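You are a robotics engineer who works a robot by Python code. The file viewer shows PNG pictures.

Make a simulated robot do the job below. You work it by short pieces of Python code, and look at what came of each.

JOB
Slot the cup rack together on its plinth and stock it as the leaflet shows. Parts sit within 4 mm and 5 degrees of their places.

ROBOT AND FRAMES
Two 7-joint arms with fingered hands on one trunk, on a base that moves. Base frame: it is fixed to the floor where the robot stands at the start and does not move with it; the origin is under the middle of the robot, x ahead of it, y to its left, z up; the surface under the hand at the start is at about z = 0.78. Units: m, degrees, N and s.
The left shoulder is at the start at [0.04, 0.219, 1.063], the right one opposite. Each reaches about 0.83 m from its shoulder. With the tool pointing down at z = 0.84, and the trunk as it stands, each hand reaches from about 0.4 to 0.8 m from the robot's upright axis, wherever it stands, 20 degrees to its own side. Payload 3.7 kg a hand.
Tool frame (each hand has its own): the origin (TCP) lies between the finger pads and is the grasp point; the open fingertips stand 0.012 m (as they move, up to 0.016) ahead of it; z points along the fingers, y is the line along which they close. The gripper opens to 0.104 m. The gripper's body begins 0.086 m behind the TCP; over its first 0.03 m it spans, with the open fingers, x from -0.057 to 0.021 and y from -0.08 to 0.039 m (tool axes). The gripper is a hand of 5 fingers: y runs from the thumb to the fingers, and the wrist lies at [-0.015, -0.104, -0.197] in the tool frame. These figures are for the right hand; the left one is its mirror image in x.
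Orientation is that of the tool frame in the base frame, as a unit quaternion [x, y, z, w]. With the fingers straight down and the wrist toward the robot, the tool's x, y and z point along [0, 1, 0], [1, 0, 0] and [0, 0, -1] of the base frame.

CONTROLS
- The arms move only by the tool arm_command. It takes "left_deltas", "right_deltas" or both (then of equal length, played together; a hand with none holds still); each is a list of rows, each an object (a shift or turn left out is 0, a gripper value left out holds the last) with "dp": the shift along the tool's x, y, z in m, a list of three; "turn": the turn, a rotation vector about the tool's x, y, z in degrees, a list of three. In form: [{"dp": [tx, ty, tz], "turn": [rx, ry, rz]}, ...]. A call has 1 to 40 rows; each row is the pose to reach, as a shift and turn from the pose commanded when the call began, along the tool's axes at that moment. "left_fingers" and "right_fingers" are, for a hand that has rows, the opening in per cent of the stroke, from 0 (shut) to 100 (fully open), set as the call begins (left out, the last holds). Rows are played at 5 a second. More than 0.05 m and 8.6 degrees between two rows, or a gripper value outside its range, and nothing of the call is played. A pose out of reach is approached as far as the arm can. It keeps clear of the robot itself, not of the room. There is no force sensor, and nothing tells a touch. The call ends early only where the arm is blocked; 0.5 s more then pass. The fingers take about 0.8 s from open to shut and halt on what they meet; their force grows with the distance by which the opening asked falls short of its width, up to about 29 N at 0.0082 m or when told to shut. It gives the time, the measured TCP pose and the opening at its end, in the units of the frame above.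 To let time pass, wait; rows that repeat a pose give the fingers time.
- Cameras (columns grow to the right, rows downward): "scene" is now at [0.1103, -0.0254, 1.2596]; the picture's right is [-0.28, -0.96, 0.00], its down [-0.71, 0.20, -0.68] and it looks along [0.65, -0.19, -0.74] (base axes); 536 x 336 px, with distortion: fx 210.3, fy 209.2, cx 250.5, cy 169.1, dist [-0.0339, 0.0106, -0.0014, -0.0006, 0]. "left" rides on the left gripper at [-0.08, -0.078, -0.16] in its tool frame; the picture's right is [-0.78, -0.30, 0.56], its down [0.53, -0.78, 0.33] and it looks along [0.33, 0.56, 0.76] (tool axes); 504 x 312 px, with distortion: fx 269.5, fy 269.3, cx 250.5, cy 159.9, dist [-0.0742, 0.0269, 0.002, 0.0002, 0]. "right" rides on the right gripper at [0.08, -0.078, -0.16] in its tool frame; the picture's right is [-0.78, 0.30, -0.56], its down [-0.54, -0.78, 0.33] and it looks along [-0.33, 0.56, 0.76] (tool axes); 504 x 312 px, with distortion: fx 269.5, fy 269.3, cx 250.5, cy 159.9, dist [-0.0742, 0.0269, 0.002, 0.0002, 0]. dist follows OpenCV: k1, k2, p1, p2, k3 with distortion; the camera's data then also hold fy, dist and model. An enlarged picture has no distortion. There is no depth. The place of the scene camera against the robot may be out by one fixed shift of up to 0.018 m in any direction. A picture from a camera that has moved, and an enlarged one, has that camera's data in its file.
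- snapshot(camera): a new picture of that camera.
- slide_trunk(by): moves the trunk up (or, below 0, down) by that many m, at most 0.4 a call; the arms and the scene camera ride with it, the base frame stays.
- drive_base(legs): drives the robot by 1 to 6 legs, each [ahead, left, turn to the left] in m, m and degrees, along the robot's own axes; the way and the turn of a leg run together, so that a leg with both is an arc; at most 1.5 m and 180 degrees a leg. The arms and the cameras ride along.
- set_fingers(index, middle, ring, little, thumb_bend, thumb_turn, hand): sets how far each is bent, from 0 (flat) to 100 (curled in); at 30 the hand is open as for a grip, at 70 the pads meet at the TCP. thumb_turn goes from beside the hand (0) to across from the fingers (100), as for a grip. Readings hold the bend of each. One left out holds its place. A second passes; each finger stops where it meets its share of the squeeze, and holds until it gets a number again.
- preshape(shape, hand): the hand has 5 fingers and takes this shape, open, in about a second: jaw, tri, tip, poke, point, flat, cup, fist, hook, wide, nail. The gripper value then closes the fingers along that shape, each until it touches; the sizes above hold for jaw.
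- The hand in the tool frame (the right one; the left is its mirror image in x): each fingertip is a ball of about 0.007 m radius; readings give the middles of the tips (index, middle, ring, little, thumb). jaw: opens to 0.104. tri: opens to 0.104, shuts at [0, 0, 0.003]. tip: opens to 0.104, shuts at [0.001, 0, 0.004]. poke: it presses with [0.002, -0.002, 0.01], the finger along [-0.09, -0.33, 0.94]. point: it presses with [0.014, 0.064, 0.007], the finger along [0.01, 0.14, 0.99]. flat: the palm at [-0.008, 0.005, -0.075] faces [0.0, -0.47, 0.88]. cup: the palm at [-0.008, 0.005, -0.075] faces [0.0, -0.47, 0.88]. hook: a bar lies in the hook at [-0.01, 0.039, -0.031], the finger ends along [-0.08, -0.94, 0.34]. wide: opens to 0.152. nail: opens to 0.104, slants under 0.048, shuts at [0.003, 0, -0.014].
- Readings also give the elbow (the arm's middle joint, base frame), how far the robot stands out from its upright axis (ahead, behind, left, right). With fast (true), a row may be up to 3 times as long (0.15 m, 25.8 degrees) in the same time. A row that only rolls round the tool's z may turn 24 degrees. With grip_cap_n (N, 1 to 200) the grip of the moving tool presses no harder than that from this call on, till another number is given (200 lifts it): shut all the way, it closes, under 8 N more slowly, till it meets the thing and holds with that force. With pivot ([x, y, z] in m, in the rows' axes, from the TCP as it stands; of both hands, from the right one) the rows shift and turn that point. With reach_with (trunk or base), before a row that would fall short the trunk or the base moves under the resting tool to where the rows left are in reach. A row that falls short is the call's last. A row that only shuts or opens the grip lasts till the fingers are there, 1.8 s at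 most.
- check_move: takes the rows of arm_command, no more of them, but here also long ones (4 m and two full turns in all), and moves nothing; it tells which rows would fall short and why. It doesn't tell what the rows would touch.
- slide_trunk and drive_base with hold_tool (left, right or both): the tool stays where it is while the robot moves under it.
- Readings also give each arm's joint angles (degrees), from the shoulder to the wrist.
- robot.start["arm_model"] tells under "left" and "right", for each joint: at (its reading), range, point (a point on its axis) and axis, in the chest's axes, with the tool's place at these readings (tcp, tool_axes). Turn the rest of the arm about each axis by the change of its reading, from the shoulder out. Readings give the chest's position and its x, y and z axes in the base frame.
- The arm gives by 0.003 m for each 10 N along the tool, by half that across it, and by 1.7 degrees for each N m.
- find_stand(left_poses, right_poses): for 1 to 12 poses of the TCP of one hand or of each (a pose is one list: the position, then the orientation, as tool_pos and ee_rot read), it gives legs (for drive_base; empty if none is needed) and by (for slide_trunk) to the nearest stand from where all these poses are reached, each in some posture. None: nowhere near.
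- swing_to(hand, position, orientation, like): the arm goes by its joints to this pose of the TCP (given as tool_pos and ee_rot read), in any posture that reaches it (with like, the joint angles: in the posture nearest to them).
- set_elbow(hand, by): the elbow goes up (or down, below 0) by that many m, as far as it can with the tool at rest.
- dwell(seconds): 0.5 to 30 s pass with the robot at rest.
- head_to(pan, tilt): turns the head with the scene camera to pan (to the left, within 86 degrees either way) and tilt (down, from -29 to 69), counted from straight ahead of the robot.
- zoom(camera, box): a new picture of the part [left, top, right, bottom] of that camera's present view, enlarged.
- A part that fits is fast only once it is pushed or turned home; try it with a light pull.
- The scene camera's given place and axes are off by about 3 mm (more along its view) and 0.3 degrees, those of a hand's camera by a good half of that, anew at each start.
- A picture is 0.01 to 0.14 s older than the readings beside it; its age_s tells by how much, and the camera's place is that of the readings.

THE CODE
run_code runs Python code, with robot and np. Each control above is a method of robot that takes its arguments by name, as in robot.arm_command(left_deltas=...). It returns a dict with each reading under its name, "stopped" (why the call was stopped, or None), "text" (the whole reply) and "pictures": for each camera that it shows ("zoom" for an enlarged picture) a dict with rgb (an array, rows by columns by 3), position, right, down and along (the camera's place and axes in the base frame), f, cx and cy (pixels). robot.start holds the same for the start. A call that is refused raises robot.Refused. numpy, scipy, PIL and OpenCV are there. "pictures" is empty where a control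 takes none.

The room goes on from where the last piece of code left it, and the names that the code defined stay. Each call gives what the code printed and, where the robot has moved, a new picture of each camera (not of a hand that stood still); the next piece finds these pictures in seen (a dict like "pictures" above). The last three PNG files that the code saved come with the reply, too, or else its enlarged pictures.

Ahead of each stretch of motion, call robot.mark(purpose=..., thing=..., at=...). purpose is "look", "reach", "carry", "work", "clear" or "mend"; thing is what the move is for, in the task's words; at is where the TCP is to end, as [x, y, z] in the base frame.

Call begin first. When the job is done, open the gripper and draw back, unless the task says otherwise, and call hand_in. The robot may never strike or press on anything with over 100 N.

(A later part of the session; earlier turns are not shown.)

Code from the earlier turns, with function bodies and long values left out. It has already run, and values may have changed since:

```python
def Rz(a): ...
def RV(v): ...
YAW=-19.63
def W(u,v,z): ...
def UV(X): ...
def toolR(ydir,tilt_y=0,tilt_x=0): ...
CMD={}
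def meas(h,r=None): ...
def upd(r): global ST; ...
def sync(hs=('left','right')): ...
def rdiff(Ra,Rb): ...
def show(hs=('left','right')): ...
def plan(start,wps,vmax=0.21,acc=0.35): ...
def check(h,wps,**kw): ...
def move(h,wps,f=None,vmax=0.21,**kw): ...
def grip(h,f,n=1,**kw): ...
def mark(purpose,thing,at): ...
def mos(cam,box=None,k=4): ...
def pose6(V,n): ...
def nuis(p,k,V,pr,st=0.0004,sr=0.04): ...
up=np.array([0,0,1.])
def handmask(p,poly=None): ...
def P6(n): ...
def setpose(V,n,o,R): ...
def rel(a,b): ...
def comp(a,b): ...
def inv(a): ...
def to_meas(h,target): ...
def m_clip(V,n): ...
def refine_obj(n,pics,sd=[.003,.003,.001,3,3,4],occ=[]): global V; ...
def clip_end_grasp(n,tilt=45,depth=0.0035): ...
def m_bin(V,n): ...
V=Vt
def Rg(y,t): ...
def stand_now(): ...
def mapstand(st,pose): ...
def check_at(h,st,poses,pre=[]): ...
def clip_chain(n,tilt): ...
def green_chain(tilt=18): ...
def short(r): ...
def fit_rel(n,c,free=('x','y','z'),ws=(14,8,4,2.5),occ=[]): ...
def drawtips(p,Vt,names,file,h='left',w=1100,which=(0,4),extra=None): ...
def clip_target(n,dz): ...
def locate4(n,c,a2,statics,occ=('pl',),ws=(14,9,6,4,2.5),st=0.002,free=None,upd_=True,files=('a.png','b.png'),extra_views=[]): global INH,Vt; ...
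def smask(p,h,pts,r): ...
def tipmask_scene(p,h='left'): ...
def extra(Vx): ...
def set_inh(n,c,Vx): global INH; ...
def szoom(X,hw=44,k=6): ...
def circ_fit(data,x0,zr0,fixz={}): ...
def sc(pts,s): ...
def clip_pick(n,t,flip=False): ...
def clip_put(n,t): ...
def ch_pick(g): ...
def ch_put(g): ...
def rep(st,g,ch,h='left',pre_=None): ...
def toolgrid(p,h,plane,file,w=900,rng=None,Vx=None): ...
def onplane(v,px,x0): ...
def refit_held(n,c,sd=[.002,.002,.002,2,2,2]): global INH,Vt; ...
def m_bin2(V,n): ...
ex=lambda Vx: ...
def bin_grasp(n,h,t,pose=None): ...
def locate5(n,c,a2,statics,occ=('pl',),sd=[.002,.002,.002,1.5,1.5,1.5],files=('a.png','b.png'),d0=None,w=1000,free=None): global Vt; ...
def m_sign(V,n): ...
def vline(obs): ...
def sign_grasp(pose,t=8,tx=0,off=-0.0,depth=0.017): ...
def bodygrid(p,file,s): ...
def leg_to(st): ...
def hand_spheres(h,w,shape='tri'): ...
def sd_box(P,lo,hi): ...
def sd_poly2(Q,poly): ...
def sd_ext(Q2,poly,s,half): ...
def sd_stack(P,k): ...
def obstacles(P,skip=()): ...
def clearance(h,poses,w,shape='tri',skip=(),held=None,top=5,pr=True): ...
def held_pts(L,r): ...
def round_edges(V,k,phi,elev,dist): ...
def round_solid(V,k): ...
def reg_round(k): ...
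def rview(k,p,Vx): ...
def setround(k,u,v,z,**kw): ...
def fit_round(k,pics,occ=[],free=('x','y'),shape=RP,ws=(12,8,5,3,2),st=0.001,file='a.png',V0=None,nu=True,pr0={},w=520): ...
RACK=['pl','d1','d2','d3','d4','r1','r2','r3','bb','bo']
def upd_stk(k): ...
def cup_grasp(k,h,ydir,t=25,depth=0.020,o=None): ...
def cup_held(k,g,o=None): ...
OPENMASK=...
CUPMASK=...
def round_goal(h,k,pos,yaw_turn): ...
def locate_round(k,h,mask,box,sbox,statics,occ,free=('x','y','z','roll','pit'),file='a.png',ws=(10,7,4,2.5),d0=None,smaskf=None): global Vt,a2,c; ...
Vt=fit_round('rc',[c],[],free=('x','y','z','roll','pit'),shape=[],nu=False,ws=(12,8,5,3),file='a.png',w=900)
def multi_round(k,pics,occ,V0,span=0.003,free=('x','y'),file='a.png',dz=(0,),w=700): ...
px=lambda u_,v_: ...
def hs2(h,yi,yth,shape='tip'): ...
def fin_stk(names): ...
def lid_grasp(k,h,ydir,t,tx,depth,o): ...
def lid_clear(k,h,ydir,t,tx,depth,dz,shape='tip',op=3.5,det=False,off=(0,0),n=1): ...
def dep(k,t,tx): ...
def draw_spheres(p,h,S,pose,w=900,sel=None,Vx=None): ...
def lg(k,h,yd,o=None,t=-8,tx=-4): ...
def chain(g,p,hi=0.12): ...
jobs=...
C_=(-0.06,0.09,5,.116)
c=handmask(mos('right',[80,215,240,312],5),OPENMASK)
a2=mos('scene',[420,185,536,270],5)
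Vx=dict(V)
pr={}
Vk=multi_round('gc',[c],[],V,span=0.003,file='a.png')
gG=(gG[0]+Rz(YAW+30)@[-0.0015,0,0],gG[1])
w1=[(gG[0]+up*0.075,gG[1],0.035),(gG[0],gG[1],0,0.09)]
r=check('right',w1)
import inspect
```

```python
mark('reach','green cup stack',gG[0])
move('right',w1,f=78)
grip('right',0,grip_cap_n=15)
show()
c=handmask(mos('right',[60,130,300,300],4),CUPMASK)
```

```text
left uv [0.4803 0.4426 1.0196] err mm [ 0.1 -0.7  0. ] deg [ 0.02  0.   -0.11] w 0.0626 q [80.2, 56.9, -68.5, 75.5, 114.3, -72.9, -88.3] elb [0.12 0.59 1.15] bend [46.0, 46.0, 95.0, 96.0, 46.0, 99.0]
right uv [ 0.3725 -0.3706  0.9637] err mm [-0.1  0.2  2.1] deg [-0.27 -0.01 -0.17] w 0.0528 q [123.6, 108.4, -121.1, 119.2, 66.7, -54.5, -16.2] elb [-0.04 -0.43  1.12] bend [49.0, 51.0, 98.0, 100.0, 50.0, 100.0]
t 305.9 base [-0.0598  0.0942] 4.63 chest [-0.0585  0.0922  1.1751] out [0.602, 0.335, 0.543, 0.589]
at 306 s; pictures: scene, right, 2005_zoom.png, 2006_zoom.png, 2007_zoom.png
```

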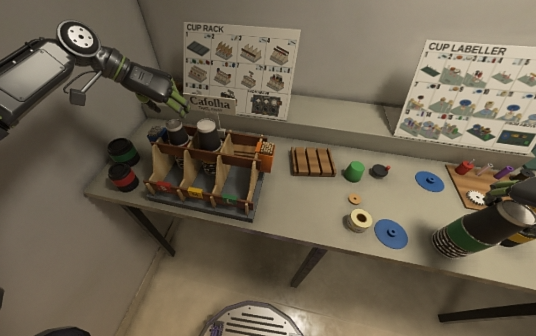

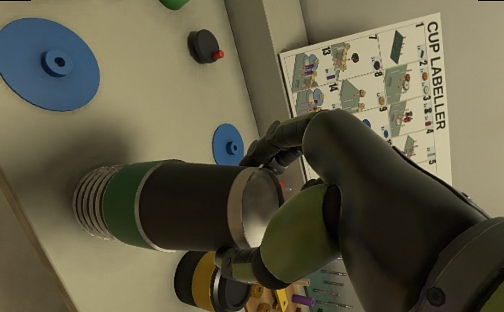

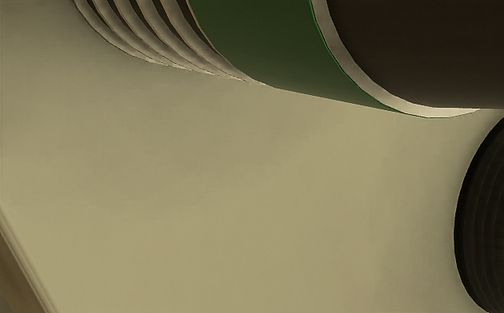

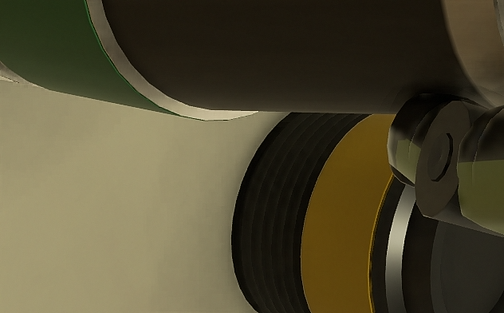

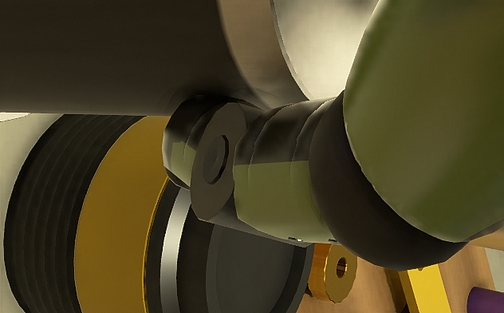

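```python
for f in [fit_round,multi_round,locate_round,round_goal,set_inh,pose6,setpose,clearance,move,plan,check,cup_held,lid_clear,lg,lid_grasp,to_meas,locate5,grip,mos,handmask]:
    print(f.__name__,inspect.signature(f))
print(pose6('gc') if True else '')
Vg0=dict(V)
r=fit_round('gc',[c],[],free=('x','y','z','roll','pit'),shape=[],nu=False,file='gcfit.png')
print(type(r))
```

```text
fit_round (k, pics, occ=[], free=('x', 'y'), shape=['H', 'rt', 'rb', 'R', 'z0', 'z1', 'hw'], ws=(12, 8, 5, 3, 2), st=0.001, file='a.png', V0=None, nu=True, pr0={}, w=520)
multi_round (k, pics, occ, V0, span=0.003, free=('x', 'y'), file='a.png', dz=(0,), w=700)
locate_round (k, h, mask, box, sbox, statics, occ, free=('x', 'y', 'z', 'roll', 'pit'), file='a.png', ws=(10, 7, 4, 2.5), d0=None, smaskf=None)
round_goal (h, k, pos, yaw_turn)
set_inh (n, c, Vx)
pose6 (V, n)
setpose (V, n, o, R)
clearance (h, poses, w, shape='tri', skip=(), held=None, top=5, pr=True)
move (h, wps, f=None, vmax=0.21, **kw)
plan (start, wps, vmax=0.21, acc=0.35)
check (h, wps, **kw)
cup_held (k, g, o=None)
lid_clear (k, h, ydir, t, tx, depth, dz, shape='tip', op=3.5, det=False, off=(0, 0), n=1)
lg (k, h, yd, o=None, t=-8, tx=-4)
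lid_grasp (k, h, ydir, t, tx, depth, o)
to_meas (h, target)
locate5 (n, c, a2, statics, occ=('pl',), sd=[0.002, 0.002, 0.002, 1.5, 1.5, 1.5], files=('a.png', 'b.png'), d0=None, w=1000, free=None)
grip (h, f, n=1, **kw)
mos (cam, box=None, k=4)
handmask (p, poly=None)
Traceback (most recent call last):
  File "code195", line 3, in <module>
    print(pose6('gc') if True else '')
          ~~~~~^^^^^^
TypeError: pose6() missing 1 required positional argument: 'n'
at 306 s; pictures: none, as the robot has not moved
```

```python
print(pose6(V,'gc'))
Vg0=dict(V)
r=fit_round('gc',[c],[],free=('x','y','z','roll','pit'),shape=[],nu=False,file='gcfit.png')
print(type(r))
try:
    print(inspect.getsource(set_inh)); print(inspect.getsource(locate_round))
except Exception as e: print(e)
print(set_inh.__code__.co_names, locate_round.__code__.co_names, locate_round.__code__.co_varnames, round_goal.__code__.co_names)
```

```text
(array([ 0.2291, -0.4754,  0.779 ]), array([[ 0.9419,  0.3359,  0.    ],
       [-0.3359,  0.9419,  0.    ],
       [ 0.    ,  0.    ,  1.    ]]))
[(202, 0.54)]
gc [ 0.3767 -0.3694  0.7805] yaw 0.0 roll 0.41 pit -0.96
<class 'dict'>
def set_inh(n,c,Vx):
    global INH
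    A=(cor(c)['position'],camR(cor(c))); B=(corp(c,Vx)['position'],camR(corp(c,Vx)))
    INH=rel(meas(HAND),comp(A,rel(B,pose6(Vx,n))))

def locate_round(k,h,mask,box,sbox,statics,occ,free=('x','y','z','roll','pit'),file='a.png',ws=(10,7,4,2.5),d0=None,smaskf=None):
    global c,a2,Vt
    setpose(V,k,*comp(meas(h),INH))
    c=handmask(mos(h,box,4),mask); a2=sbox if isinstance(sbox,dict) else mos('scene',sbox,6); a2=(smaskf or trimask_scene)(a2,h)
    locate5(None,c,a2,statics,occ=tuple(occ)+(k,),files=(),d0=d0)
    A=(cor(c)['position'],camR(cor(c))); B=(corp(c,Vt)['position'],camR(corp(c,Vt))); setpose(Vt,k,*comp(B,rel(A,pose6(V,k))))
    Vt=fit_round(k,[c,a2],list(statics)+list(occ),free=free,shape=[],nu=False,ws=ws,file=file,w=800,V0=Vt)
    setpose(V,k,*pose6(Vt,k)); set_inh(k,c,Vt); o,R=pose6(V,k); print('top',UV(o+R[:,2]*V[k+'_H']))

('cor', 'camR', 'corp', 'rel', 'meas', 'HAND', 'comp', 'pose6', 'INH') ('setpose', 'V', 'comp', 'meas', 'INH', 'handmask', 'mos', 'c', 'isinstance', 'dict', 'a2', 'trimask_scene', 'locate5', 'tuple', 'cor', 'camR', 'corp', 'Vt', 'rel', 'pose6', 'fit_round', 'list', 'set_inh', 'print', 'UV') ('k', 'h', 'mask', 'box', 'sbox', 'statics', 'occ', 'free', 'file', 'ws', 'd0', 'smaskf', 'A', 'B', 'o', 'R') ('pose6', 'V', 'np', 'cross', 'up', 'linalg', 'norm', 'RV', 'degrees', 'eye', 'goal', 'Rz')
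at 306 s; pictures: gcfit.png
```

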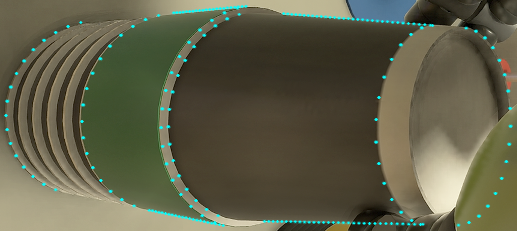

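```python
setpose(V,'gc',*pose6(r,'gc')); HAND='right'
INH=rel(meas('right'),(lambda p:p)(pose6(V,'gc')))
print(INH[0])
GT=W(0.482,0.2433,0.8032)
gP=round_goal('right','gc',GT,60)
print(UV(gP[0]),gP[1])
m=meas('right')
```

```text
[0.0772 0.0045 0.1662]
[0.4814 0.2423 0.9844] [[-0.8571  0.3359  0.3907]
 [ 0.2976  0.9417 -0.1567]
 [-0.4206 -0.018  -0.9071]]
at 306 s; pictures: none, as the robot has not moved
```

```python
g0=CMD['right']; m=meas('right')
held=cup_held('gc',m)
hov=(gP[0]+[0,0,0.15],gP[1])
def mixR(a,b,t): return RV(rdiff(b,a)*t)@a
p0=UV(g0[0])
w2=[(g0[0]+[0,0,0.06],g0[1],0.03,0.12),
    (W(0.39,-0.20,p0[2]+0.20),mixR(g0[1],gP[1],0.35),0.08),
    (W(0.46,0.12,UV(gP[0])[2]+0.185),mixR(g0[1],gP[1],0.9),0.05),
    (gP[0]+[0,0,0.182],gP[1],0.012),
    (hov[0],hov[1],0,0.06)]
ps=plan(g0,w2); print(len(ps))
clearance('right',[g0]+ps,0.053,'tri',skip=('gc',),held=held,top=8)
print(short(check('right',w2)) if True else '')
print({k:(np.round(UV(pose6(V,k)[0]),4)) for k in ['bo','sg','yc','rc','r1','r2','r3']})
```

```text
23
[(-0.8, 'table', 'row 0.0', 'held'), (12.6, 'sg', 'row 22.0', 'held'), (14.8, 'bo', 'row 23.0', 'held'), (21.7, 'd3', 'row 23.0', 'held'), (21.7, 'r3', 'row 23.0', 'held'), (21.8, 'r2', 'row 23.0', 'held'), (23.1, 'd4', 'row 23.0', 'held'), (30.9, 'yc', 'row 23.0', 'held')]
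23 every row is in reach
right fingertips at the last pose, as now bent (base frame): [[0.539, 0.104, 1.126], [0.553, 0.096, 1.133], [0.528, 0.065, 1.199], [0.535, 0.061, 1.209], [0.523, 0.036, 1.132]]
OK
{'bo': array([0.4813, 0.1927, 0.9353]), 'sg': array([0.5292, 0.343 , 0.9358]), 'yc': array([0.481 , 0.3432, 0.8032]), 'rc': array([0.4803, 0.4454, 0.8032]), 'r1': array([0.3408, 0.3435, 0.8598]), 'r2': array([0.435 , 0.3436, 0.9298]), 'r3': array([0.5292, 0.3437, 0.9298])}
at 306 s; pictures: scene
```

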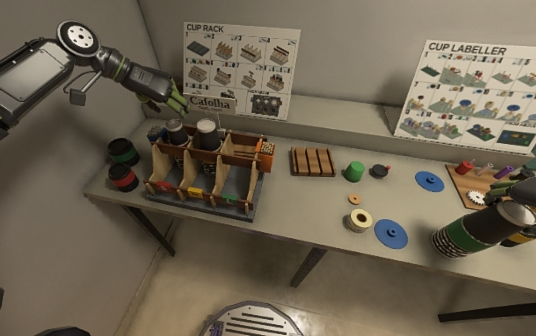

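```python
mark('carry','green cup stack',gP[0])
move('right',w2,grip_cap_n=15)
show()
```

```text
left uv [0.4801 0.4433 1.0193] err mm [-0.1  0.1 -0.3] deg [ 0.02  0.   -0.11] w 0.0626 q [80.3, 57.2, -68.5, 76.2, 114.3, -72.8, -87.9] elb [0.12 0.59 1.15] bend [46.0, 46.0, 95.0, 96.0, 46.0, 99.0]
right uv [0.4791 0.2432 1.134 ] err mm [-2.3  0.9 -0.4] deg [-0.24 -0.06  0.25] w 0.0514 q [113.4, 9.4, -96.5, 75.7, 103.8, -51.5, -25.3] elb [ 0.29 -0.13  1.3 ] bend [49.0, 51.0, 100.0, 100.0, 50.0, 100.0]
t 311.6 base [-0.0598  0.0942] 4.63 chest [-0.0568  0.0945  1.1759] out [0.603, 0.334, 0.547, 0.315]
at 312 s; pictures: scene, right
```

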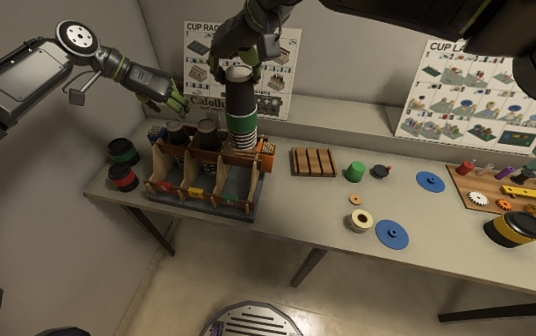

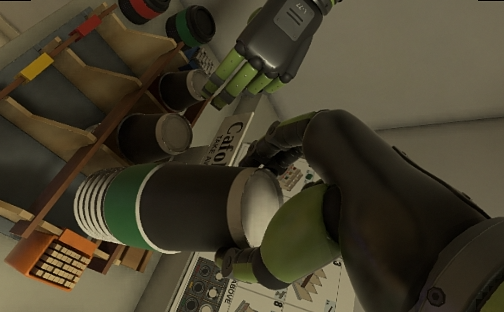

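```python
print(RACK)
locate_round('gc','right',CUPMASK,[0,20,300,300],[140,60,290,230],RACK+['bo'] if 'bo' not in RACK else RACK,['yc','rc','sg','cr','cy','cg'],file='loc.png')
print(INH[0])
```

```text
['pl', 'd1', 'd2', 'd3', 'd4', 'r1', 'r2', 'r3', 'bb', 'bo']
[('right', 'pl', 66, 0.74), ('right', 'd1', 78, 0.9), ('right', 'd2', 127, 0.94), ('right', 'd3', 118, 0.92), ('right', 'd4', 84, 0.85), ('right', 'r1', 37, 0.95), ('right', 'r2', 142, 0.95), ('right', 'r3', 45, 0.91), ('right', 'bb', 31, 0.35), ('right', 'bo', 77, 0.77), ('scene', 'pl', 133, 0.7), ('scene', 'd1', 79, 0.97), ('scene', 'd2', 90, 0.9), ('scene', 'd3', 85, 0.89), ('scene', 'd4', 84, 0.88), ('scene', 'r1', 107, 0.97), ('scene', 'r2', 129, 0.95), ('scene', 'r3', 29, 0.83), ('scene', 'bb', 38, 0.63), ('scene', 'bo', 45, 0.78)]
right shift [-1.8 -2.1 -1.3] [-0.06  0.07  0.02]
scene shift [-0.8  0.5 -0.5] [-0.01 -0.02  0.01]
[(209, 0.56), (113, 0.52)]
gc [0.4798 0.2411 0.9507] yaw 60.44 roll -0.66 pit 0.26
top [0.4783 0.243  1.15  ]
[0.0741 0.0043 0.1659]
at 312 s; pictures: loc.png
```

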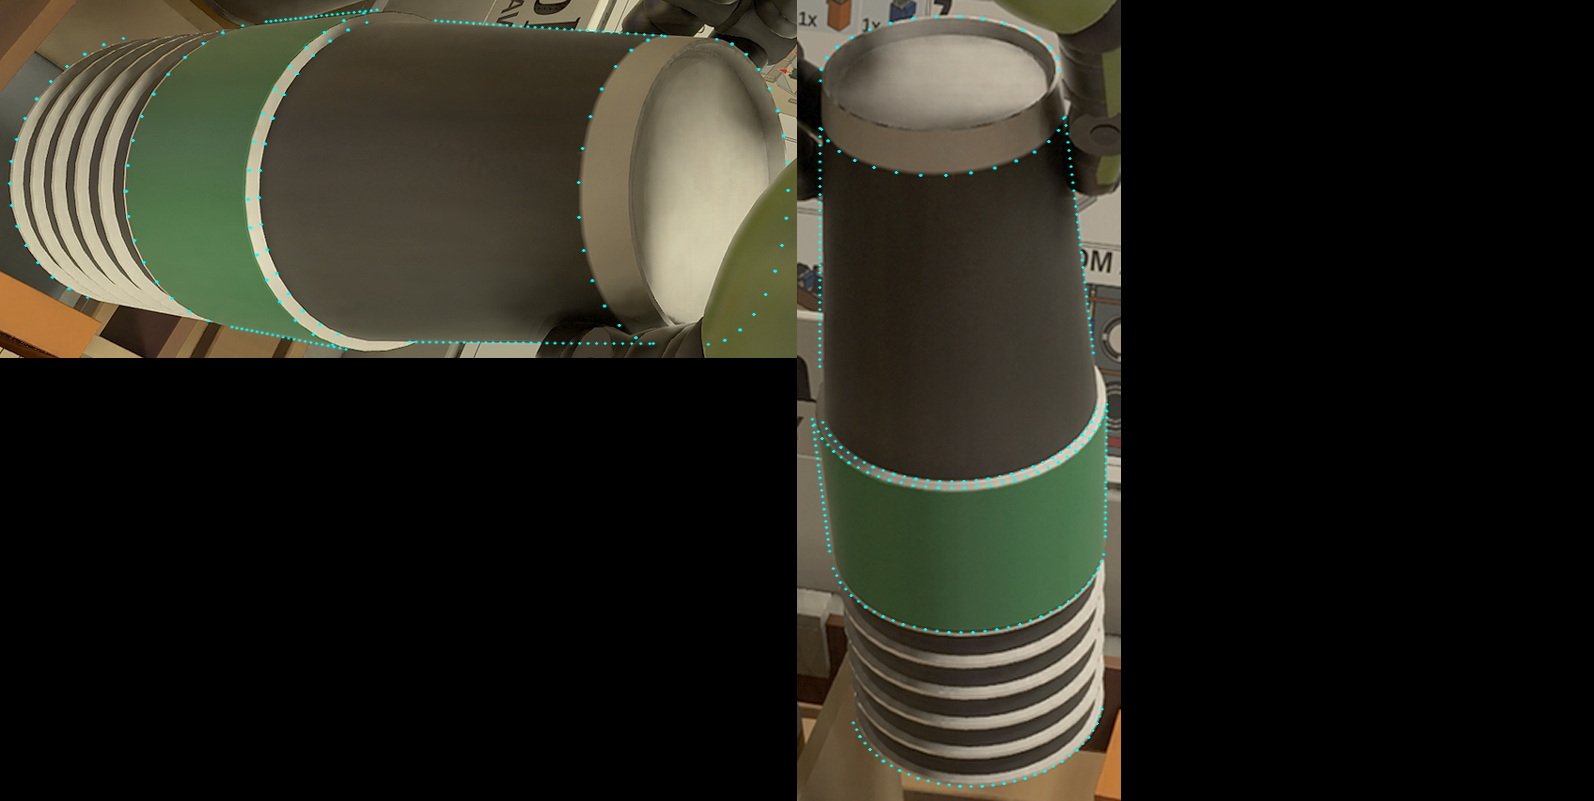

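```python
gP=round_goal('right','gc',W(0.482,0.2436,0.8032),0)
w3=[(gP[0]+[0,0,0.138],gP[1],0.003,0.04),(gP[0]+[0,0,0.06],gP[1],0,0.06)]
move('right',w3)
locate_round('gc','right',CUPMASK,[0,20,300,300],[140,60,290,230],RACK,['yc','rc','sg','cr','cy','cg'],file='loc.png')
print(INH[0]); show()
```

```text
[('right', 'pl', 59, 0.9), ('right', 'd1', 39, 1.0), ('right', 'd2', 135, 0.85), ('right', 'd3', 169, 0.91), ('right', 'd4', 111, 0.93), ('right', 'r1', 43, 0.81), ('right', 'r2', 159, 0.97), ('right', 'r3', 31, 0.87), ('right', 'bb', 29, 0.48), ('right', 'bo', 93, 0.4), ('scene', 'pl', 133, 0.73), ('scene', 'd1', 77, 0.9), ('scene', 'd2', 90, 0.9), ('scene', 'd3', 83, 0.9), ('scene', 'd4', 81, 0.96), ('scene', 'r1', 108, 0.96), ('scene', 'r2', 133, 0.89), ('scene', 'r3', 29, 0.86), ('scene', 'bb', 37, 0.59), ('scene', 'bo', 45, 0.84)]
right shift [-3.4 -1.3 -2.6] [ 0.05  0.12 -0.11]
scene shift [-0.7  0.3 -0.7] [-0.02 -0.03  0.03]
[(196, 0.47), (93, 0.44)]
gc [0.4818 0.2438 0.8611] yaw 60.25 roll 0.21 pit 0.38
top [0.4831 0.2446 1.0604]
[0.0719 0.0025 0.166 ]
left uv [0.4801 0.4435 1.0191] err mm [-0.1  0.2 -0.5] deg [ 0.02  0.   -0.11] w 0.0626 q [80.0, 57.3, -68.5, 76.2, 114.3, -72.5, -88.1] elb [0.12 0.59 1.15] bend [46.0, 46.0, 95.0, 96.0, 46.0, 99.0]
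right uv [0.4821 0.2445 1.0449] err mm [-3.   1.4 -2. ] deg [-0.   -0.15  0.19] w 0.0514 q [106.7, 10.3, -103.4, 80.7, 96.0, -40.8, -20.2] elb [ 0.3  -0.13  1.27] bend [49.0, 51.0, 100.0, 100.0, 50.0, 100.0]
t 313.7 base [-0.0598  0.0942] 4.63 chest [-0.0566  0.0955  1.1786] out [0.603, 0.332, 0.547, 0.323]
at 314 s; pictures: scene, right, loc.png
```

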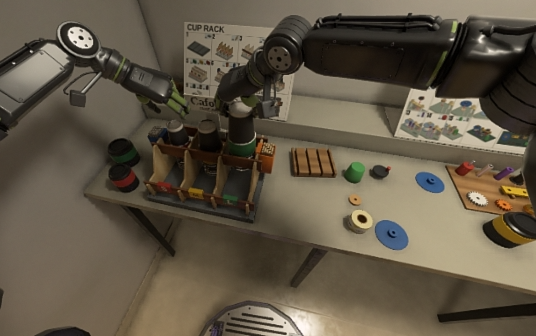

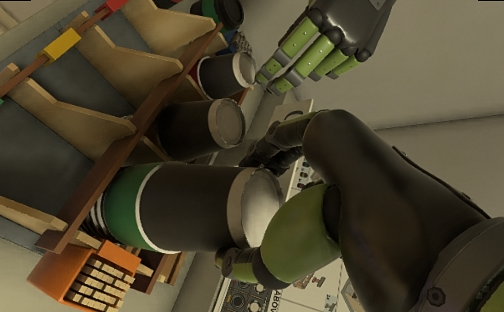

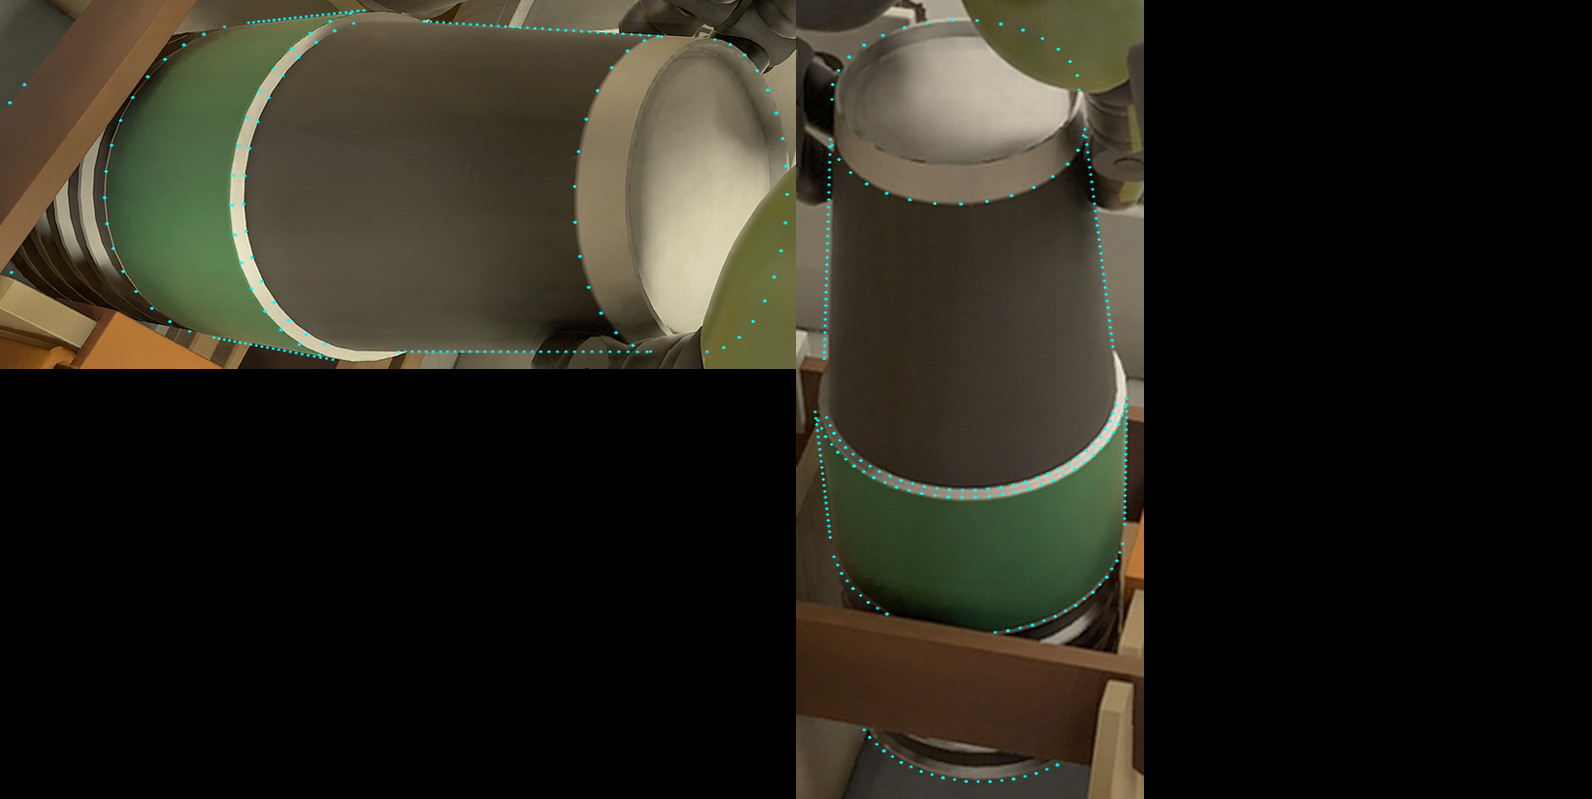

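```python
gP=round_goal('right','gc',W(0.482,0.2433,0.8032),0)
gm=comp(comp((W(0.482,0.2433,0.8032),pose6(V,'gc')[1]),inv(pose6(V,'gc'))),meas('right'))
r_=clearance('right',[meas('right'),gm],0.072,'tri',skip=('gc',),top=5)
assert r_[0][0]>2
move('right',[(gP[0]+[0,0,0.012],gP[1],0.004,0.07),(gP[0]+[0,0,-0.0005],gP[1],0,0.025)])
locate_round('gc','right',CUPMASK,[0,20,300,300],[140,60,290,230],RACK,['yc','rc','sg','cr','cy','cg'],file='loc.png')
print(INH[0]); show()
```

```text
[(14.0, 'sg', 'row 1.0', (-45, 18, -46)), (17.5, 'yc', 'row 1.0', (9, 50, -13)), (28.8, 'bo', 'row 1.0', (0, -43, 4)), (41.8, 'd3', 'row 1.0', (8, 43, 4)), (44.4, 'd4', 'row 1.0', (0, -43, 4))]
[('right', 'pl', 60, 0.9), ('right', 'd1', 15, 1.0), ('right', 'd2', 109, 0.87), ('right', 'd3', 204, 0.93), ('right', 'd4', 127, 0.95), ('right', 'r1', 34, 0.59), ('right', 'r2', 154, 0.92), ('right', 'r3', 17, 1.0), ('right', 'bb', 26, 0.46), ('right', 'bo', 88, 0.68), ('scene', 'pl', 134, 0.72), ('scene', 'd1', 78, 0.88), ('scene', 'd2', 90, 0.9), ('scene', 'd3', 91, 0.92), ('scene', 'd4', 74, 0.97), ('scene', 'r1', 107, 0.98), ('scene', 'r2', 129, 0.91), ('scene', 'r3', 24, 0.75), ('scene', 'bb', 38, 0.58), ('scene', 'bo', 43, 0.77)]
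right shift [-2.9 -0.8 -2.3] [-0.08  0.09 -0.02]
scene shift [-0.6  0.1 -0.7] [ 0.01 -0.03  0.04]
[(128, 0.72), (57, 0.67)]
gc [0.4861 0.2423 0.805 ] yaw 60.2 roll -1.0 pit -0.73
top [0.4818 0.2418 1.0043]
[0.0698 0.0016 0.1665]
left uv [0.4801 0.4435 1.0194] err mm [-0.1  0.2 -0.2] deg [ 0.02  0.   -0.11] w 0.0626 q [80.1, 57.3, -68.5, 76.2, 114.3, -72.6, -88.0] elb [0.12 0.59 1.15] bend [46.0, 46.0, 95.0, 96.0, 46.0, 99.0]
right uv [0.482  0.2437 0.988 ] err mm [-2.   1.9 -0.5] deg [-0.23 -0.26  0.05] w 0.0514 q [102.6, 10.0, -108.0, 82.3, 88.9, -34.7, -15.5] elb [ 0.31 -0.13  1.24] bend [49.0, 51.0, 100.0, 100.0, 51.0, 100.0]
t 315.4 base [-0.0598  0.0942] 4.63 chest [-0.0568  0.0943  1.1768] out [0.603, 0.333, 0.547, 0.323]
at 315 s; pictures: scene, right, loc.png
```

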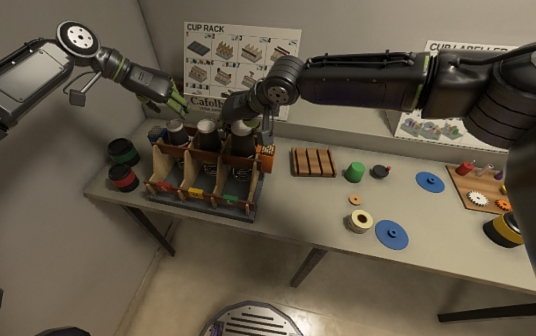

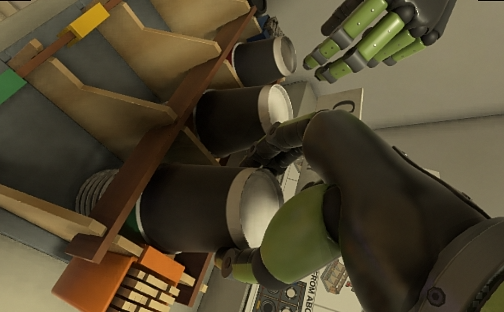

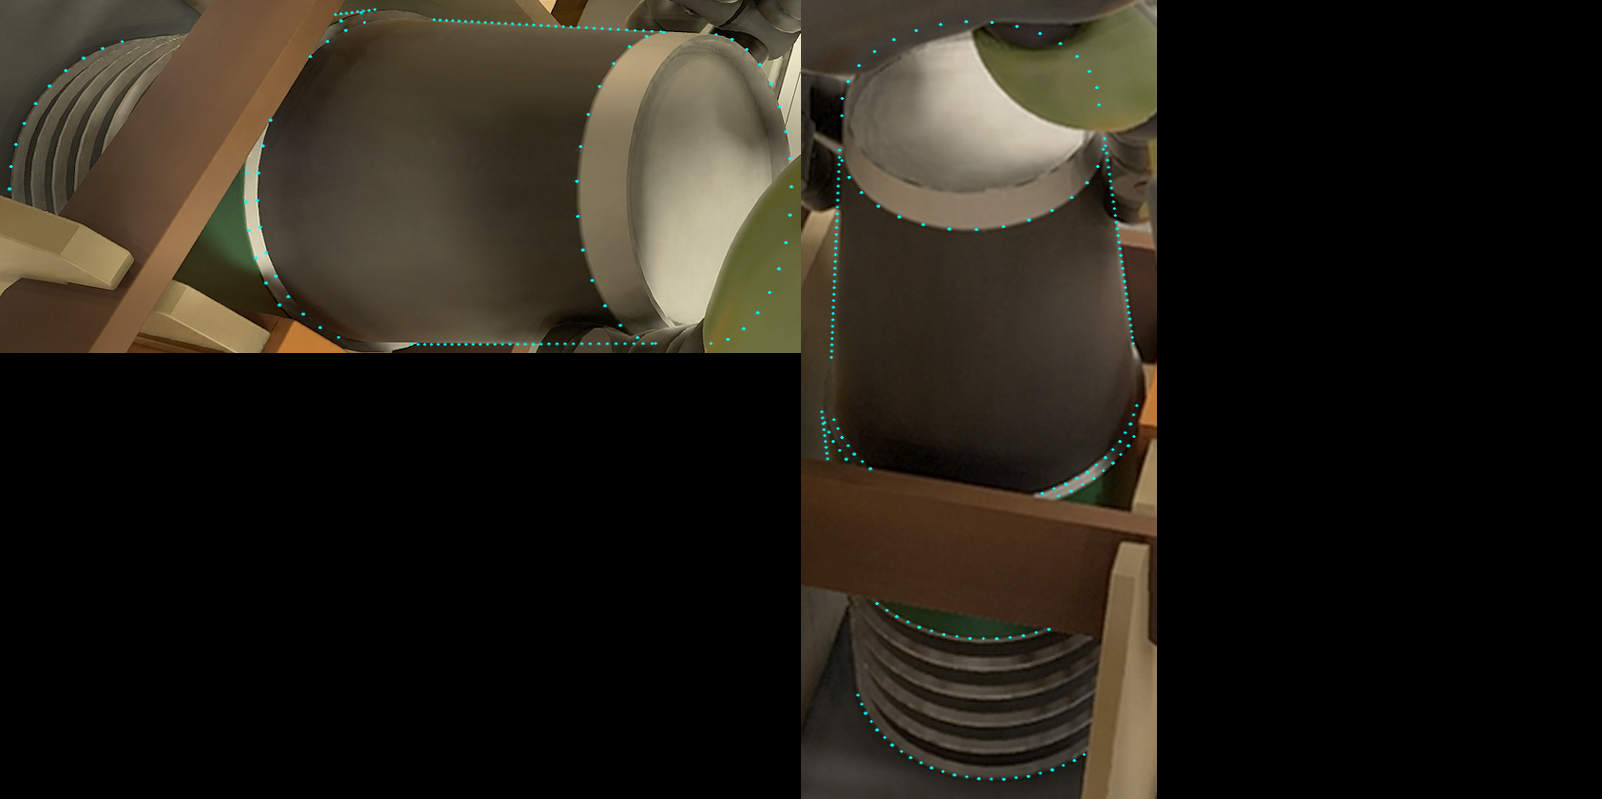

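```python
Vk=dict(Vt)
res=[]
for du in (-0.006,-0.003,0,0.002):
  for dz in (-0.002,0.0):
    V0=dict(Vk); o,R=pose6(Vk,'gc'); top=o+R[:,2]*V['gc_H']
    o2=o+W(du,0,dz)-W(0,0,0); ax=(top+[0,0,dz]-o2); ax/=np.linalg.norm(ax); R2=RV(np.degrees(np.cross(R[:,2],ax)))@R
    setpose(V0,'gc',o2,R2)
    r=fit_round('gc',[c,a2],RACK+['yc','rc','sg'],free=('x','y','z','roll','pit'),shape=[],nu=False,ws=(4,3,2),file='loc.png',w=900,V0=V0)
    o,R=pose6(r,'gc'); print('   top',np.round(UV(o+R[:,2]*V['gc_H']),4))
```

```text
[(92, 0.75), (47, 0.47)]
gc [0.4784 0.2388 0.8028] yaw 60.2 roll 0.71 pit 1.61
   top [0.4833 0.2424 1.002 ]
[(67, 0.72), (49, 0.63)]
gc [0.483  0.2423 0.8057] yaw 60.2 roll -0.35 pit -0.56
   top [0.481  0.2413 1.005 ]
[(86, 0.71), (47, 0.38)]
gc [0.4828 0.2403 0.8038] yaw 60.2 roll -0.33 pit 0.48
   top [0.4827 0.2423 1.0031]
[(126, 0.76), (56, 0.7)]
gc [0.4861 0.2423 0.805 ] yaw 60.2 roll -1.0 pit -0.73
   top [0.4818 0.2418 1.0043]
[(124, 0.72), (57, 0.65)]
gc [0.4861 0.2423 0.8049] yaw 60.2 roll -0.99 pit -0.72
   top [0.4819 0.2419 1.0042]
[(124, 0.77), (56, 0.68)]
gc [0.4861 0.2423 0.805 ] yaw 60.2 roll -0.99 pit -0.73
   top [0.4818 0.2418 1.0043]
[(128, 0.73), (57, 0.67)]
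gc [0.4861 0.2423 0.805 ] yaw 60.2 roll -1.0 pit -0.72
   top [0.4819 0.2419 1.0042]
[(126, 0.75), (56, 0.68)]
gc [0.4861 0.2423 0.805 ] yaw 60.2 roll -0.99 pit -0.72
   top [0.4819 0.2418 1.0042]
at 315 s; pictures: loc.png
```

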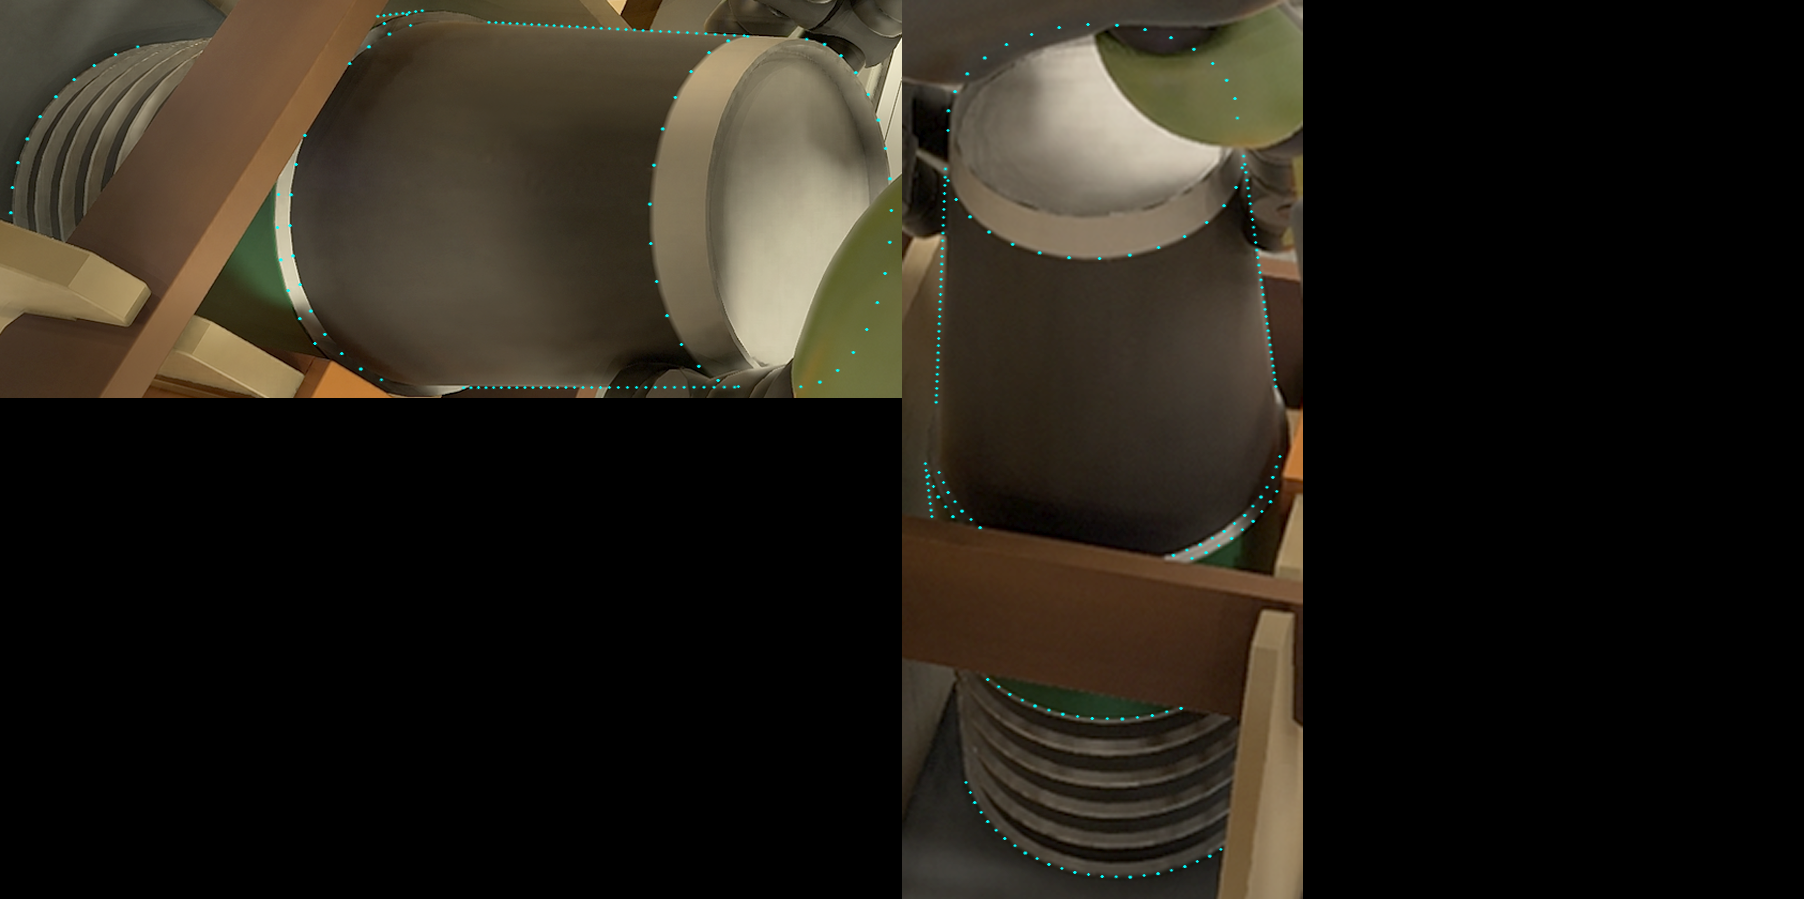

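```python
gP=round_goal('right','gc',W(0.4815,0.2433,0.8032),0)
print(UV(gP[0])-UV(CMD['right'][0]))
move('right',[(gP[0]+[0,0,0.002],gP[1],0.0,0.02),(gP[0]+[0,0,-0.001],gP[1],0,0.015)])
locate_round('gc','right',CUPMASK,[0,20,300,300],[140,60,290,230],RACK,['yc','rc','sg','cr','cy','cg'],file='loc.png',ws=(6,4,2.5))
print(INH[0]); show()
```

```text
[-0.0007  0.0014 -0.0018]
[('right', 'pl', 61, 0.93), ('right', 'd1', 19, 1.0), ('right', 'd2', 111, 0.86), ('right', 'd3', 201, 0.92), ('right', 'd4', 129, 0.96), ('right', 'r1', 33, 0.76), ('right', 'r2', 154, 0.93), ('right', 'r3', 15, 0.93), ('right', 'bb', 29, 0.45), ('right', 'bo', 82, 0.74), ('scene', 'pl', 132, 0.73), ('scene', 'd1', 78, 0.88), ('scene', 'd2', 90, 0.9), ('scene', 'd3', 91, 0.92), ('scene', 'd4', 74, 0.95), ('scene', 'r1', 107, 0.97), ('scene', 'r2', 128, 0.92), ('scene', 'r3', 23, 0.83), ('scene', 'bb', 37, 0.65), ('scene', 'bo', 44, 0.8)]
right shift [-3.8 -1.3 -2. ] [-0.02  0.01 -0.  ]
scene shift [-0.6  0.1 -0.7] [ 0.   -0.03  0.04]
[(137, 0.72), (63, 0.7)]
gc [0.4858 0.2429 0.8049] yaw 60.14 roll -1.27 pit -0.4
top [0.4813 0.2439 1.0042]
[0.0668 0.0005 0.1692]
left uv [0.4799 0.4433 1.0195] err mm [-0.3 -0.  -0.1] deg [ 0.02  0.   -0.11] w 0.0626 q [80.1, 57.2, -68.5, 76.2, 114.3, -72.6, -88.1] elb [0.12 0.59 1.15] bend [46.0, 46.0, 95.0, 96.0, 46.0, 99.0]
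right uv [0.4822 0.2453 0.9886] err mm [-1.1  2.   2.8] deg [-0.05 -0.3  -0.01] w 0.0513 q [102.0, 9.5, -107.2, 81.0, 90.9, -35.8, -17.1] elb [ 0.31 -0.13  1.24] bend [49.0, 51.0, 100.0, 100.0, 52.0, 100.0]
t 316.4 base [-0.0598  0.0942] 4.63 chest [-0.0572  0.0942  1.1768] out [0.602, 0.333, 0.547, 0.321]
at 316 s; pictures: scene, loc.png
```

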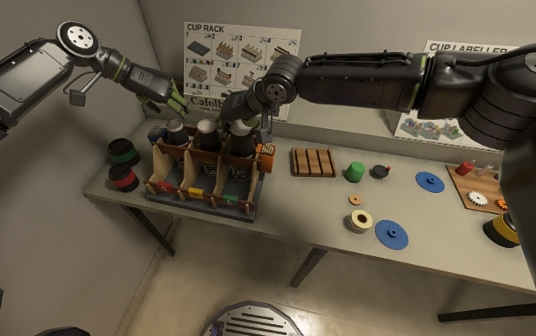

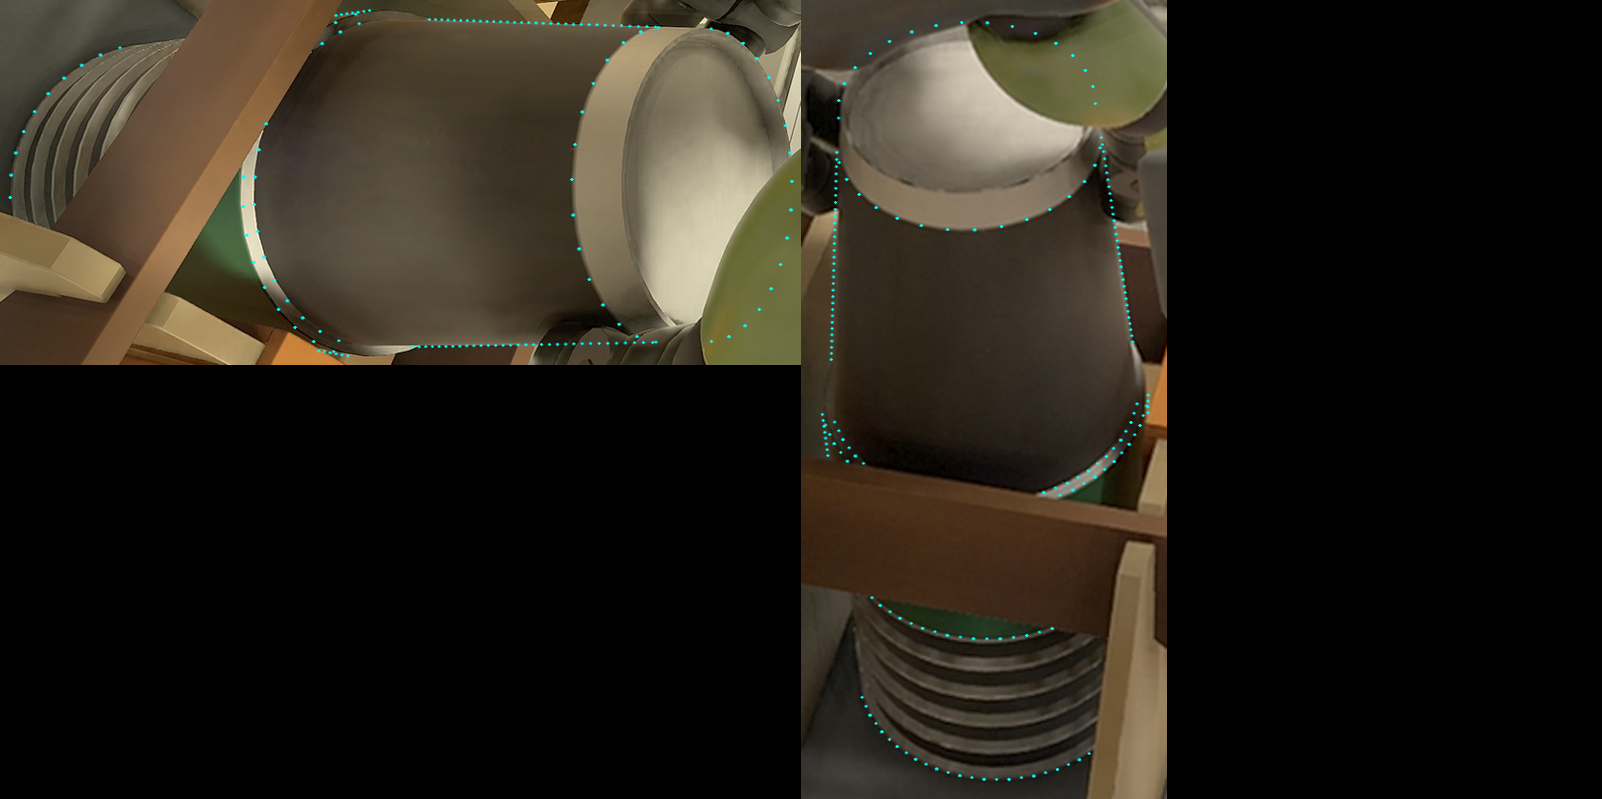

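```python
mark('mend','green cup stack',CMD['right'][0])
g=CMD['right']; du=W(1,0,0)-W(0,0,0); dv=W(0,1,0)-W(0,0,0)
move('right',[(g[0]+[0,0,0.006],g[1],0.002,0.02),(g[0]+[0,0,0.007]-0.002*du-0.0007*dv,g[1],0,0.02)])
locate_round('gc','right',CUPMASK,[0,20,300,300],[140,60,290,230],RACK,['yc','rc','sg','cr','cy','cg'],file='loc.png',ws=(8,6,4,2.5))
print(INH[0]); show()
```

```text
[('right', 'pl', 63, 0.87), ('right', 'd1', 22, 0.95), ('right', 'd2', 114, 0.86), ('right', 'd3', 191, 0.94), ('right', 'd4', 126, 0.97), ('right', 'r1', 12, 0.67), ('right', 'r2', 161, 0.93), ('right', 'r3', 16, 0.94), ('right', 'bb', 31, 0.35), ('right', 'bo', 81, 0.72), ('scene', 'pl', 132, 0.73), ('scene', 'd1', 78, 0.87), ('scene', 'd2', 90, 0.92), ('scene', 'd3', 91, 0.93), ('scene', 'd4', 77, 0.97), ('scene', 'r1', 107, 0.98), ('scene', 'r2', 126, 0.92), ('scene', 'r3', 23, 0.87), ('scene', 'bb', 38, 0.63), ('scene', 'bo', 43, 0.84)]
right shift [-2.4 -2.8 -2. ] [-0.    0.01 -0.04]
scene shift [-0.6  0.2 -0.6] [-0.   -0.02  0.04]
[(86, 0.53), (57, 0.44)]
gc [0.4847 0.2385 0.8087] yaw 60.19 roll -2.35 pit 0.12
top [0.4778 0.2429 1.0079]
[0.067  0.0003 0.1692]
left uv [0.48   0.4433 1.0195] err mm [-0.2  0.  -0.1] deg [ 0.02  0.   -0.11] w 0.0626 q [80.1, 57.2, -68.5, 76.2, 114.3, -72.6, -88.0] elb [0.12 0.59 1.15] bend [46.0, 46.0, 95.0, 96.0, 46.0, 99.0]
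right uv [0.4802 0.2434 0.9926] err mm [-1.1  0.8 -0.2] deg [-0.32 -0.2   0.06] w 0.0513 q [102.5, 9.8, -107.0, 81.9, 90.8, -36.3, -16.6] elb [ 0.31 -0.13  1.24] bend [49.0, 51.0, 100.0, 100.0, 52.0, 100.0]
t 317.4 base [-0.0598  0.0942] 4.63 chest [-0.057   0.0942  1.1767] out [0.602, 0.333, 0.547, 0.322]
at 317 s; pictures: scene, right, loc.png
```

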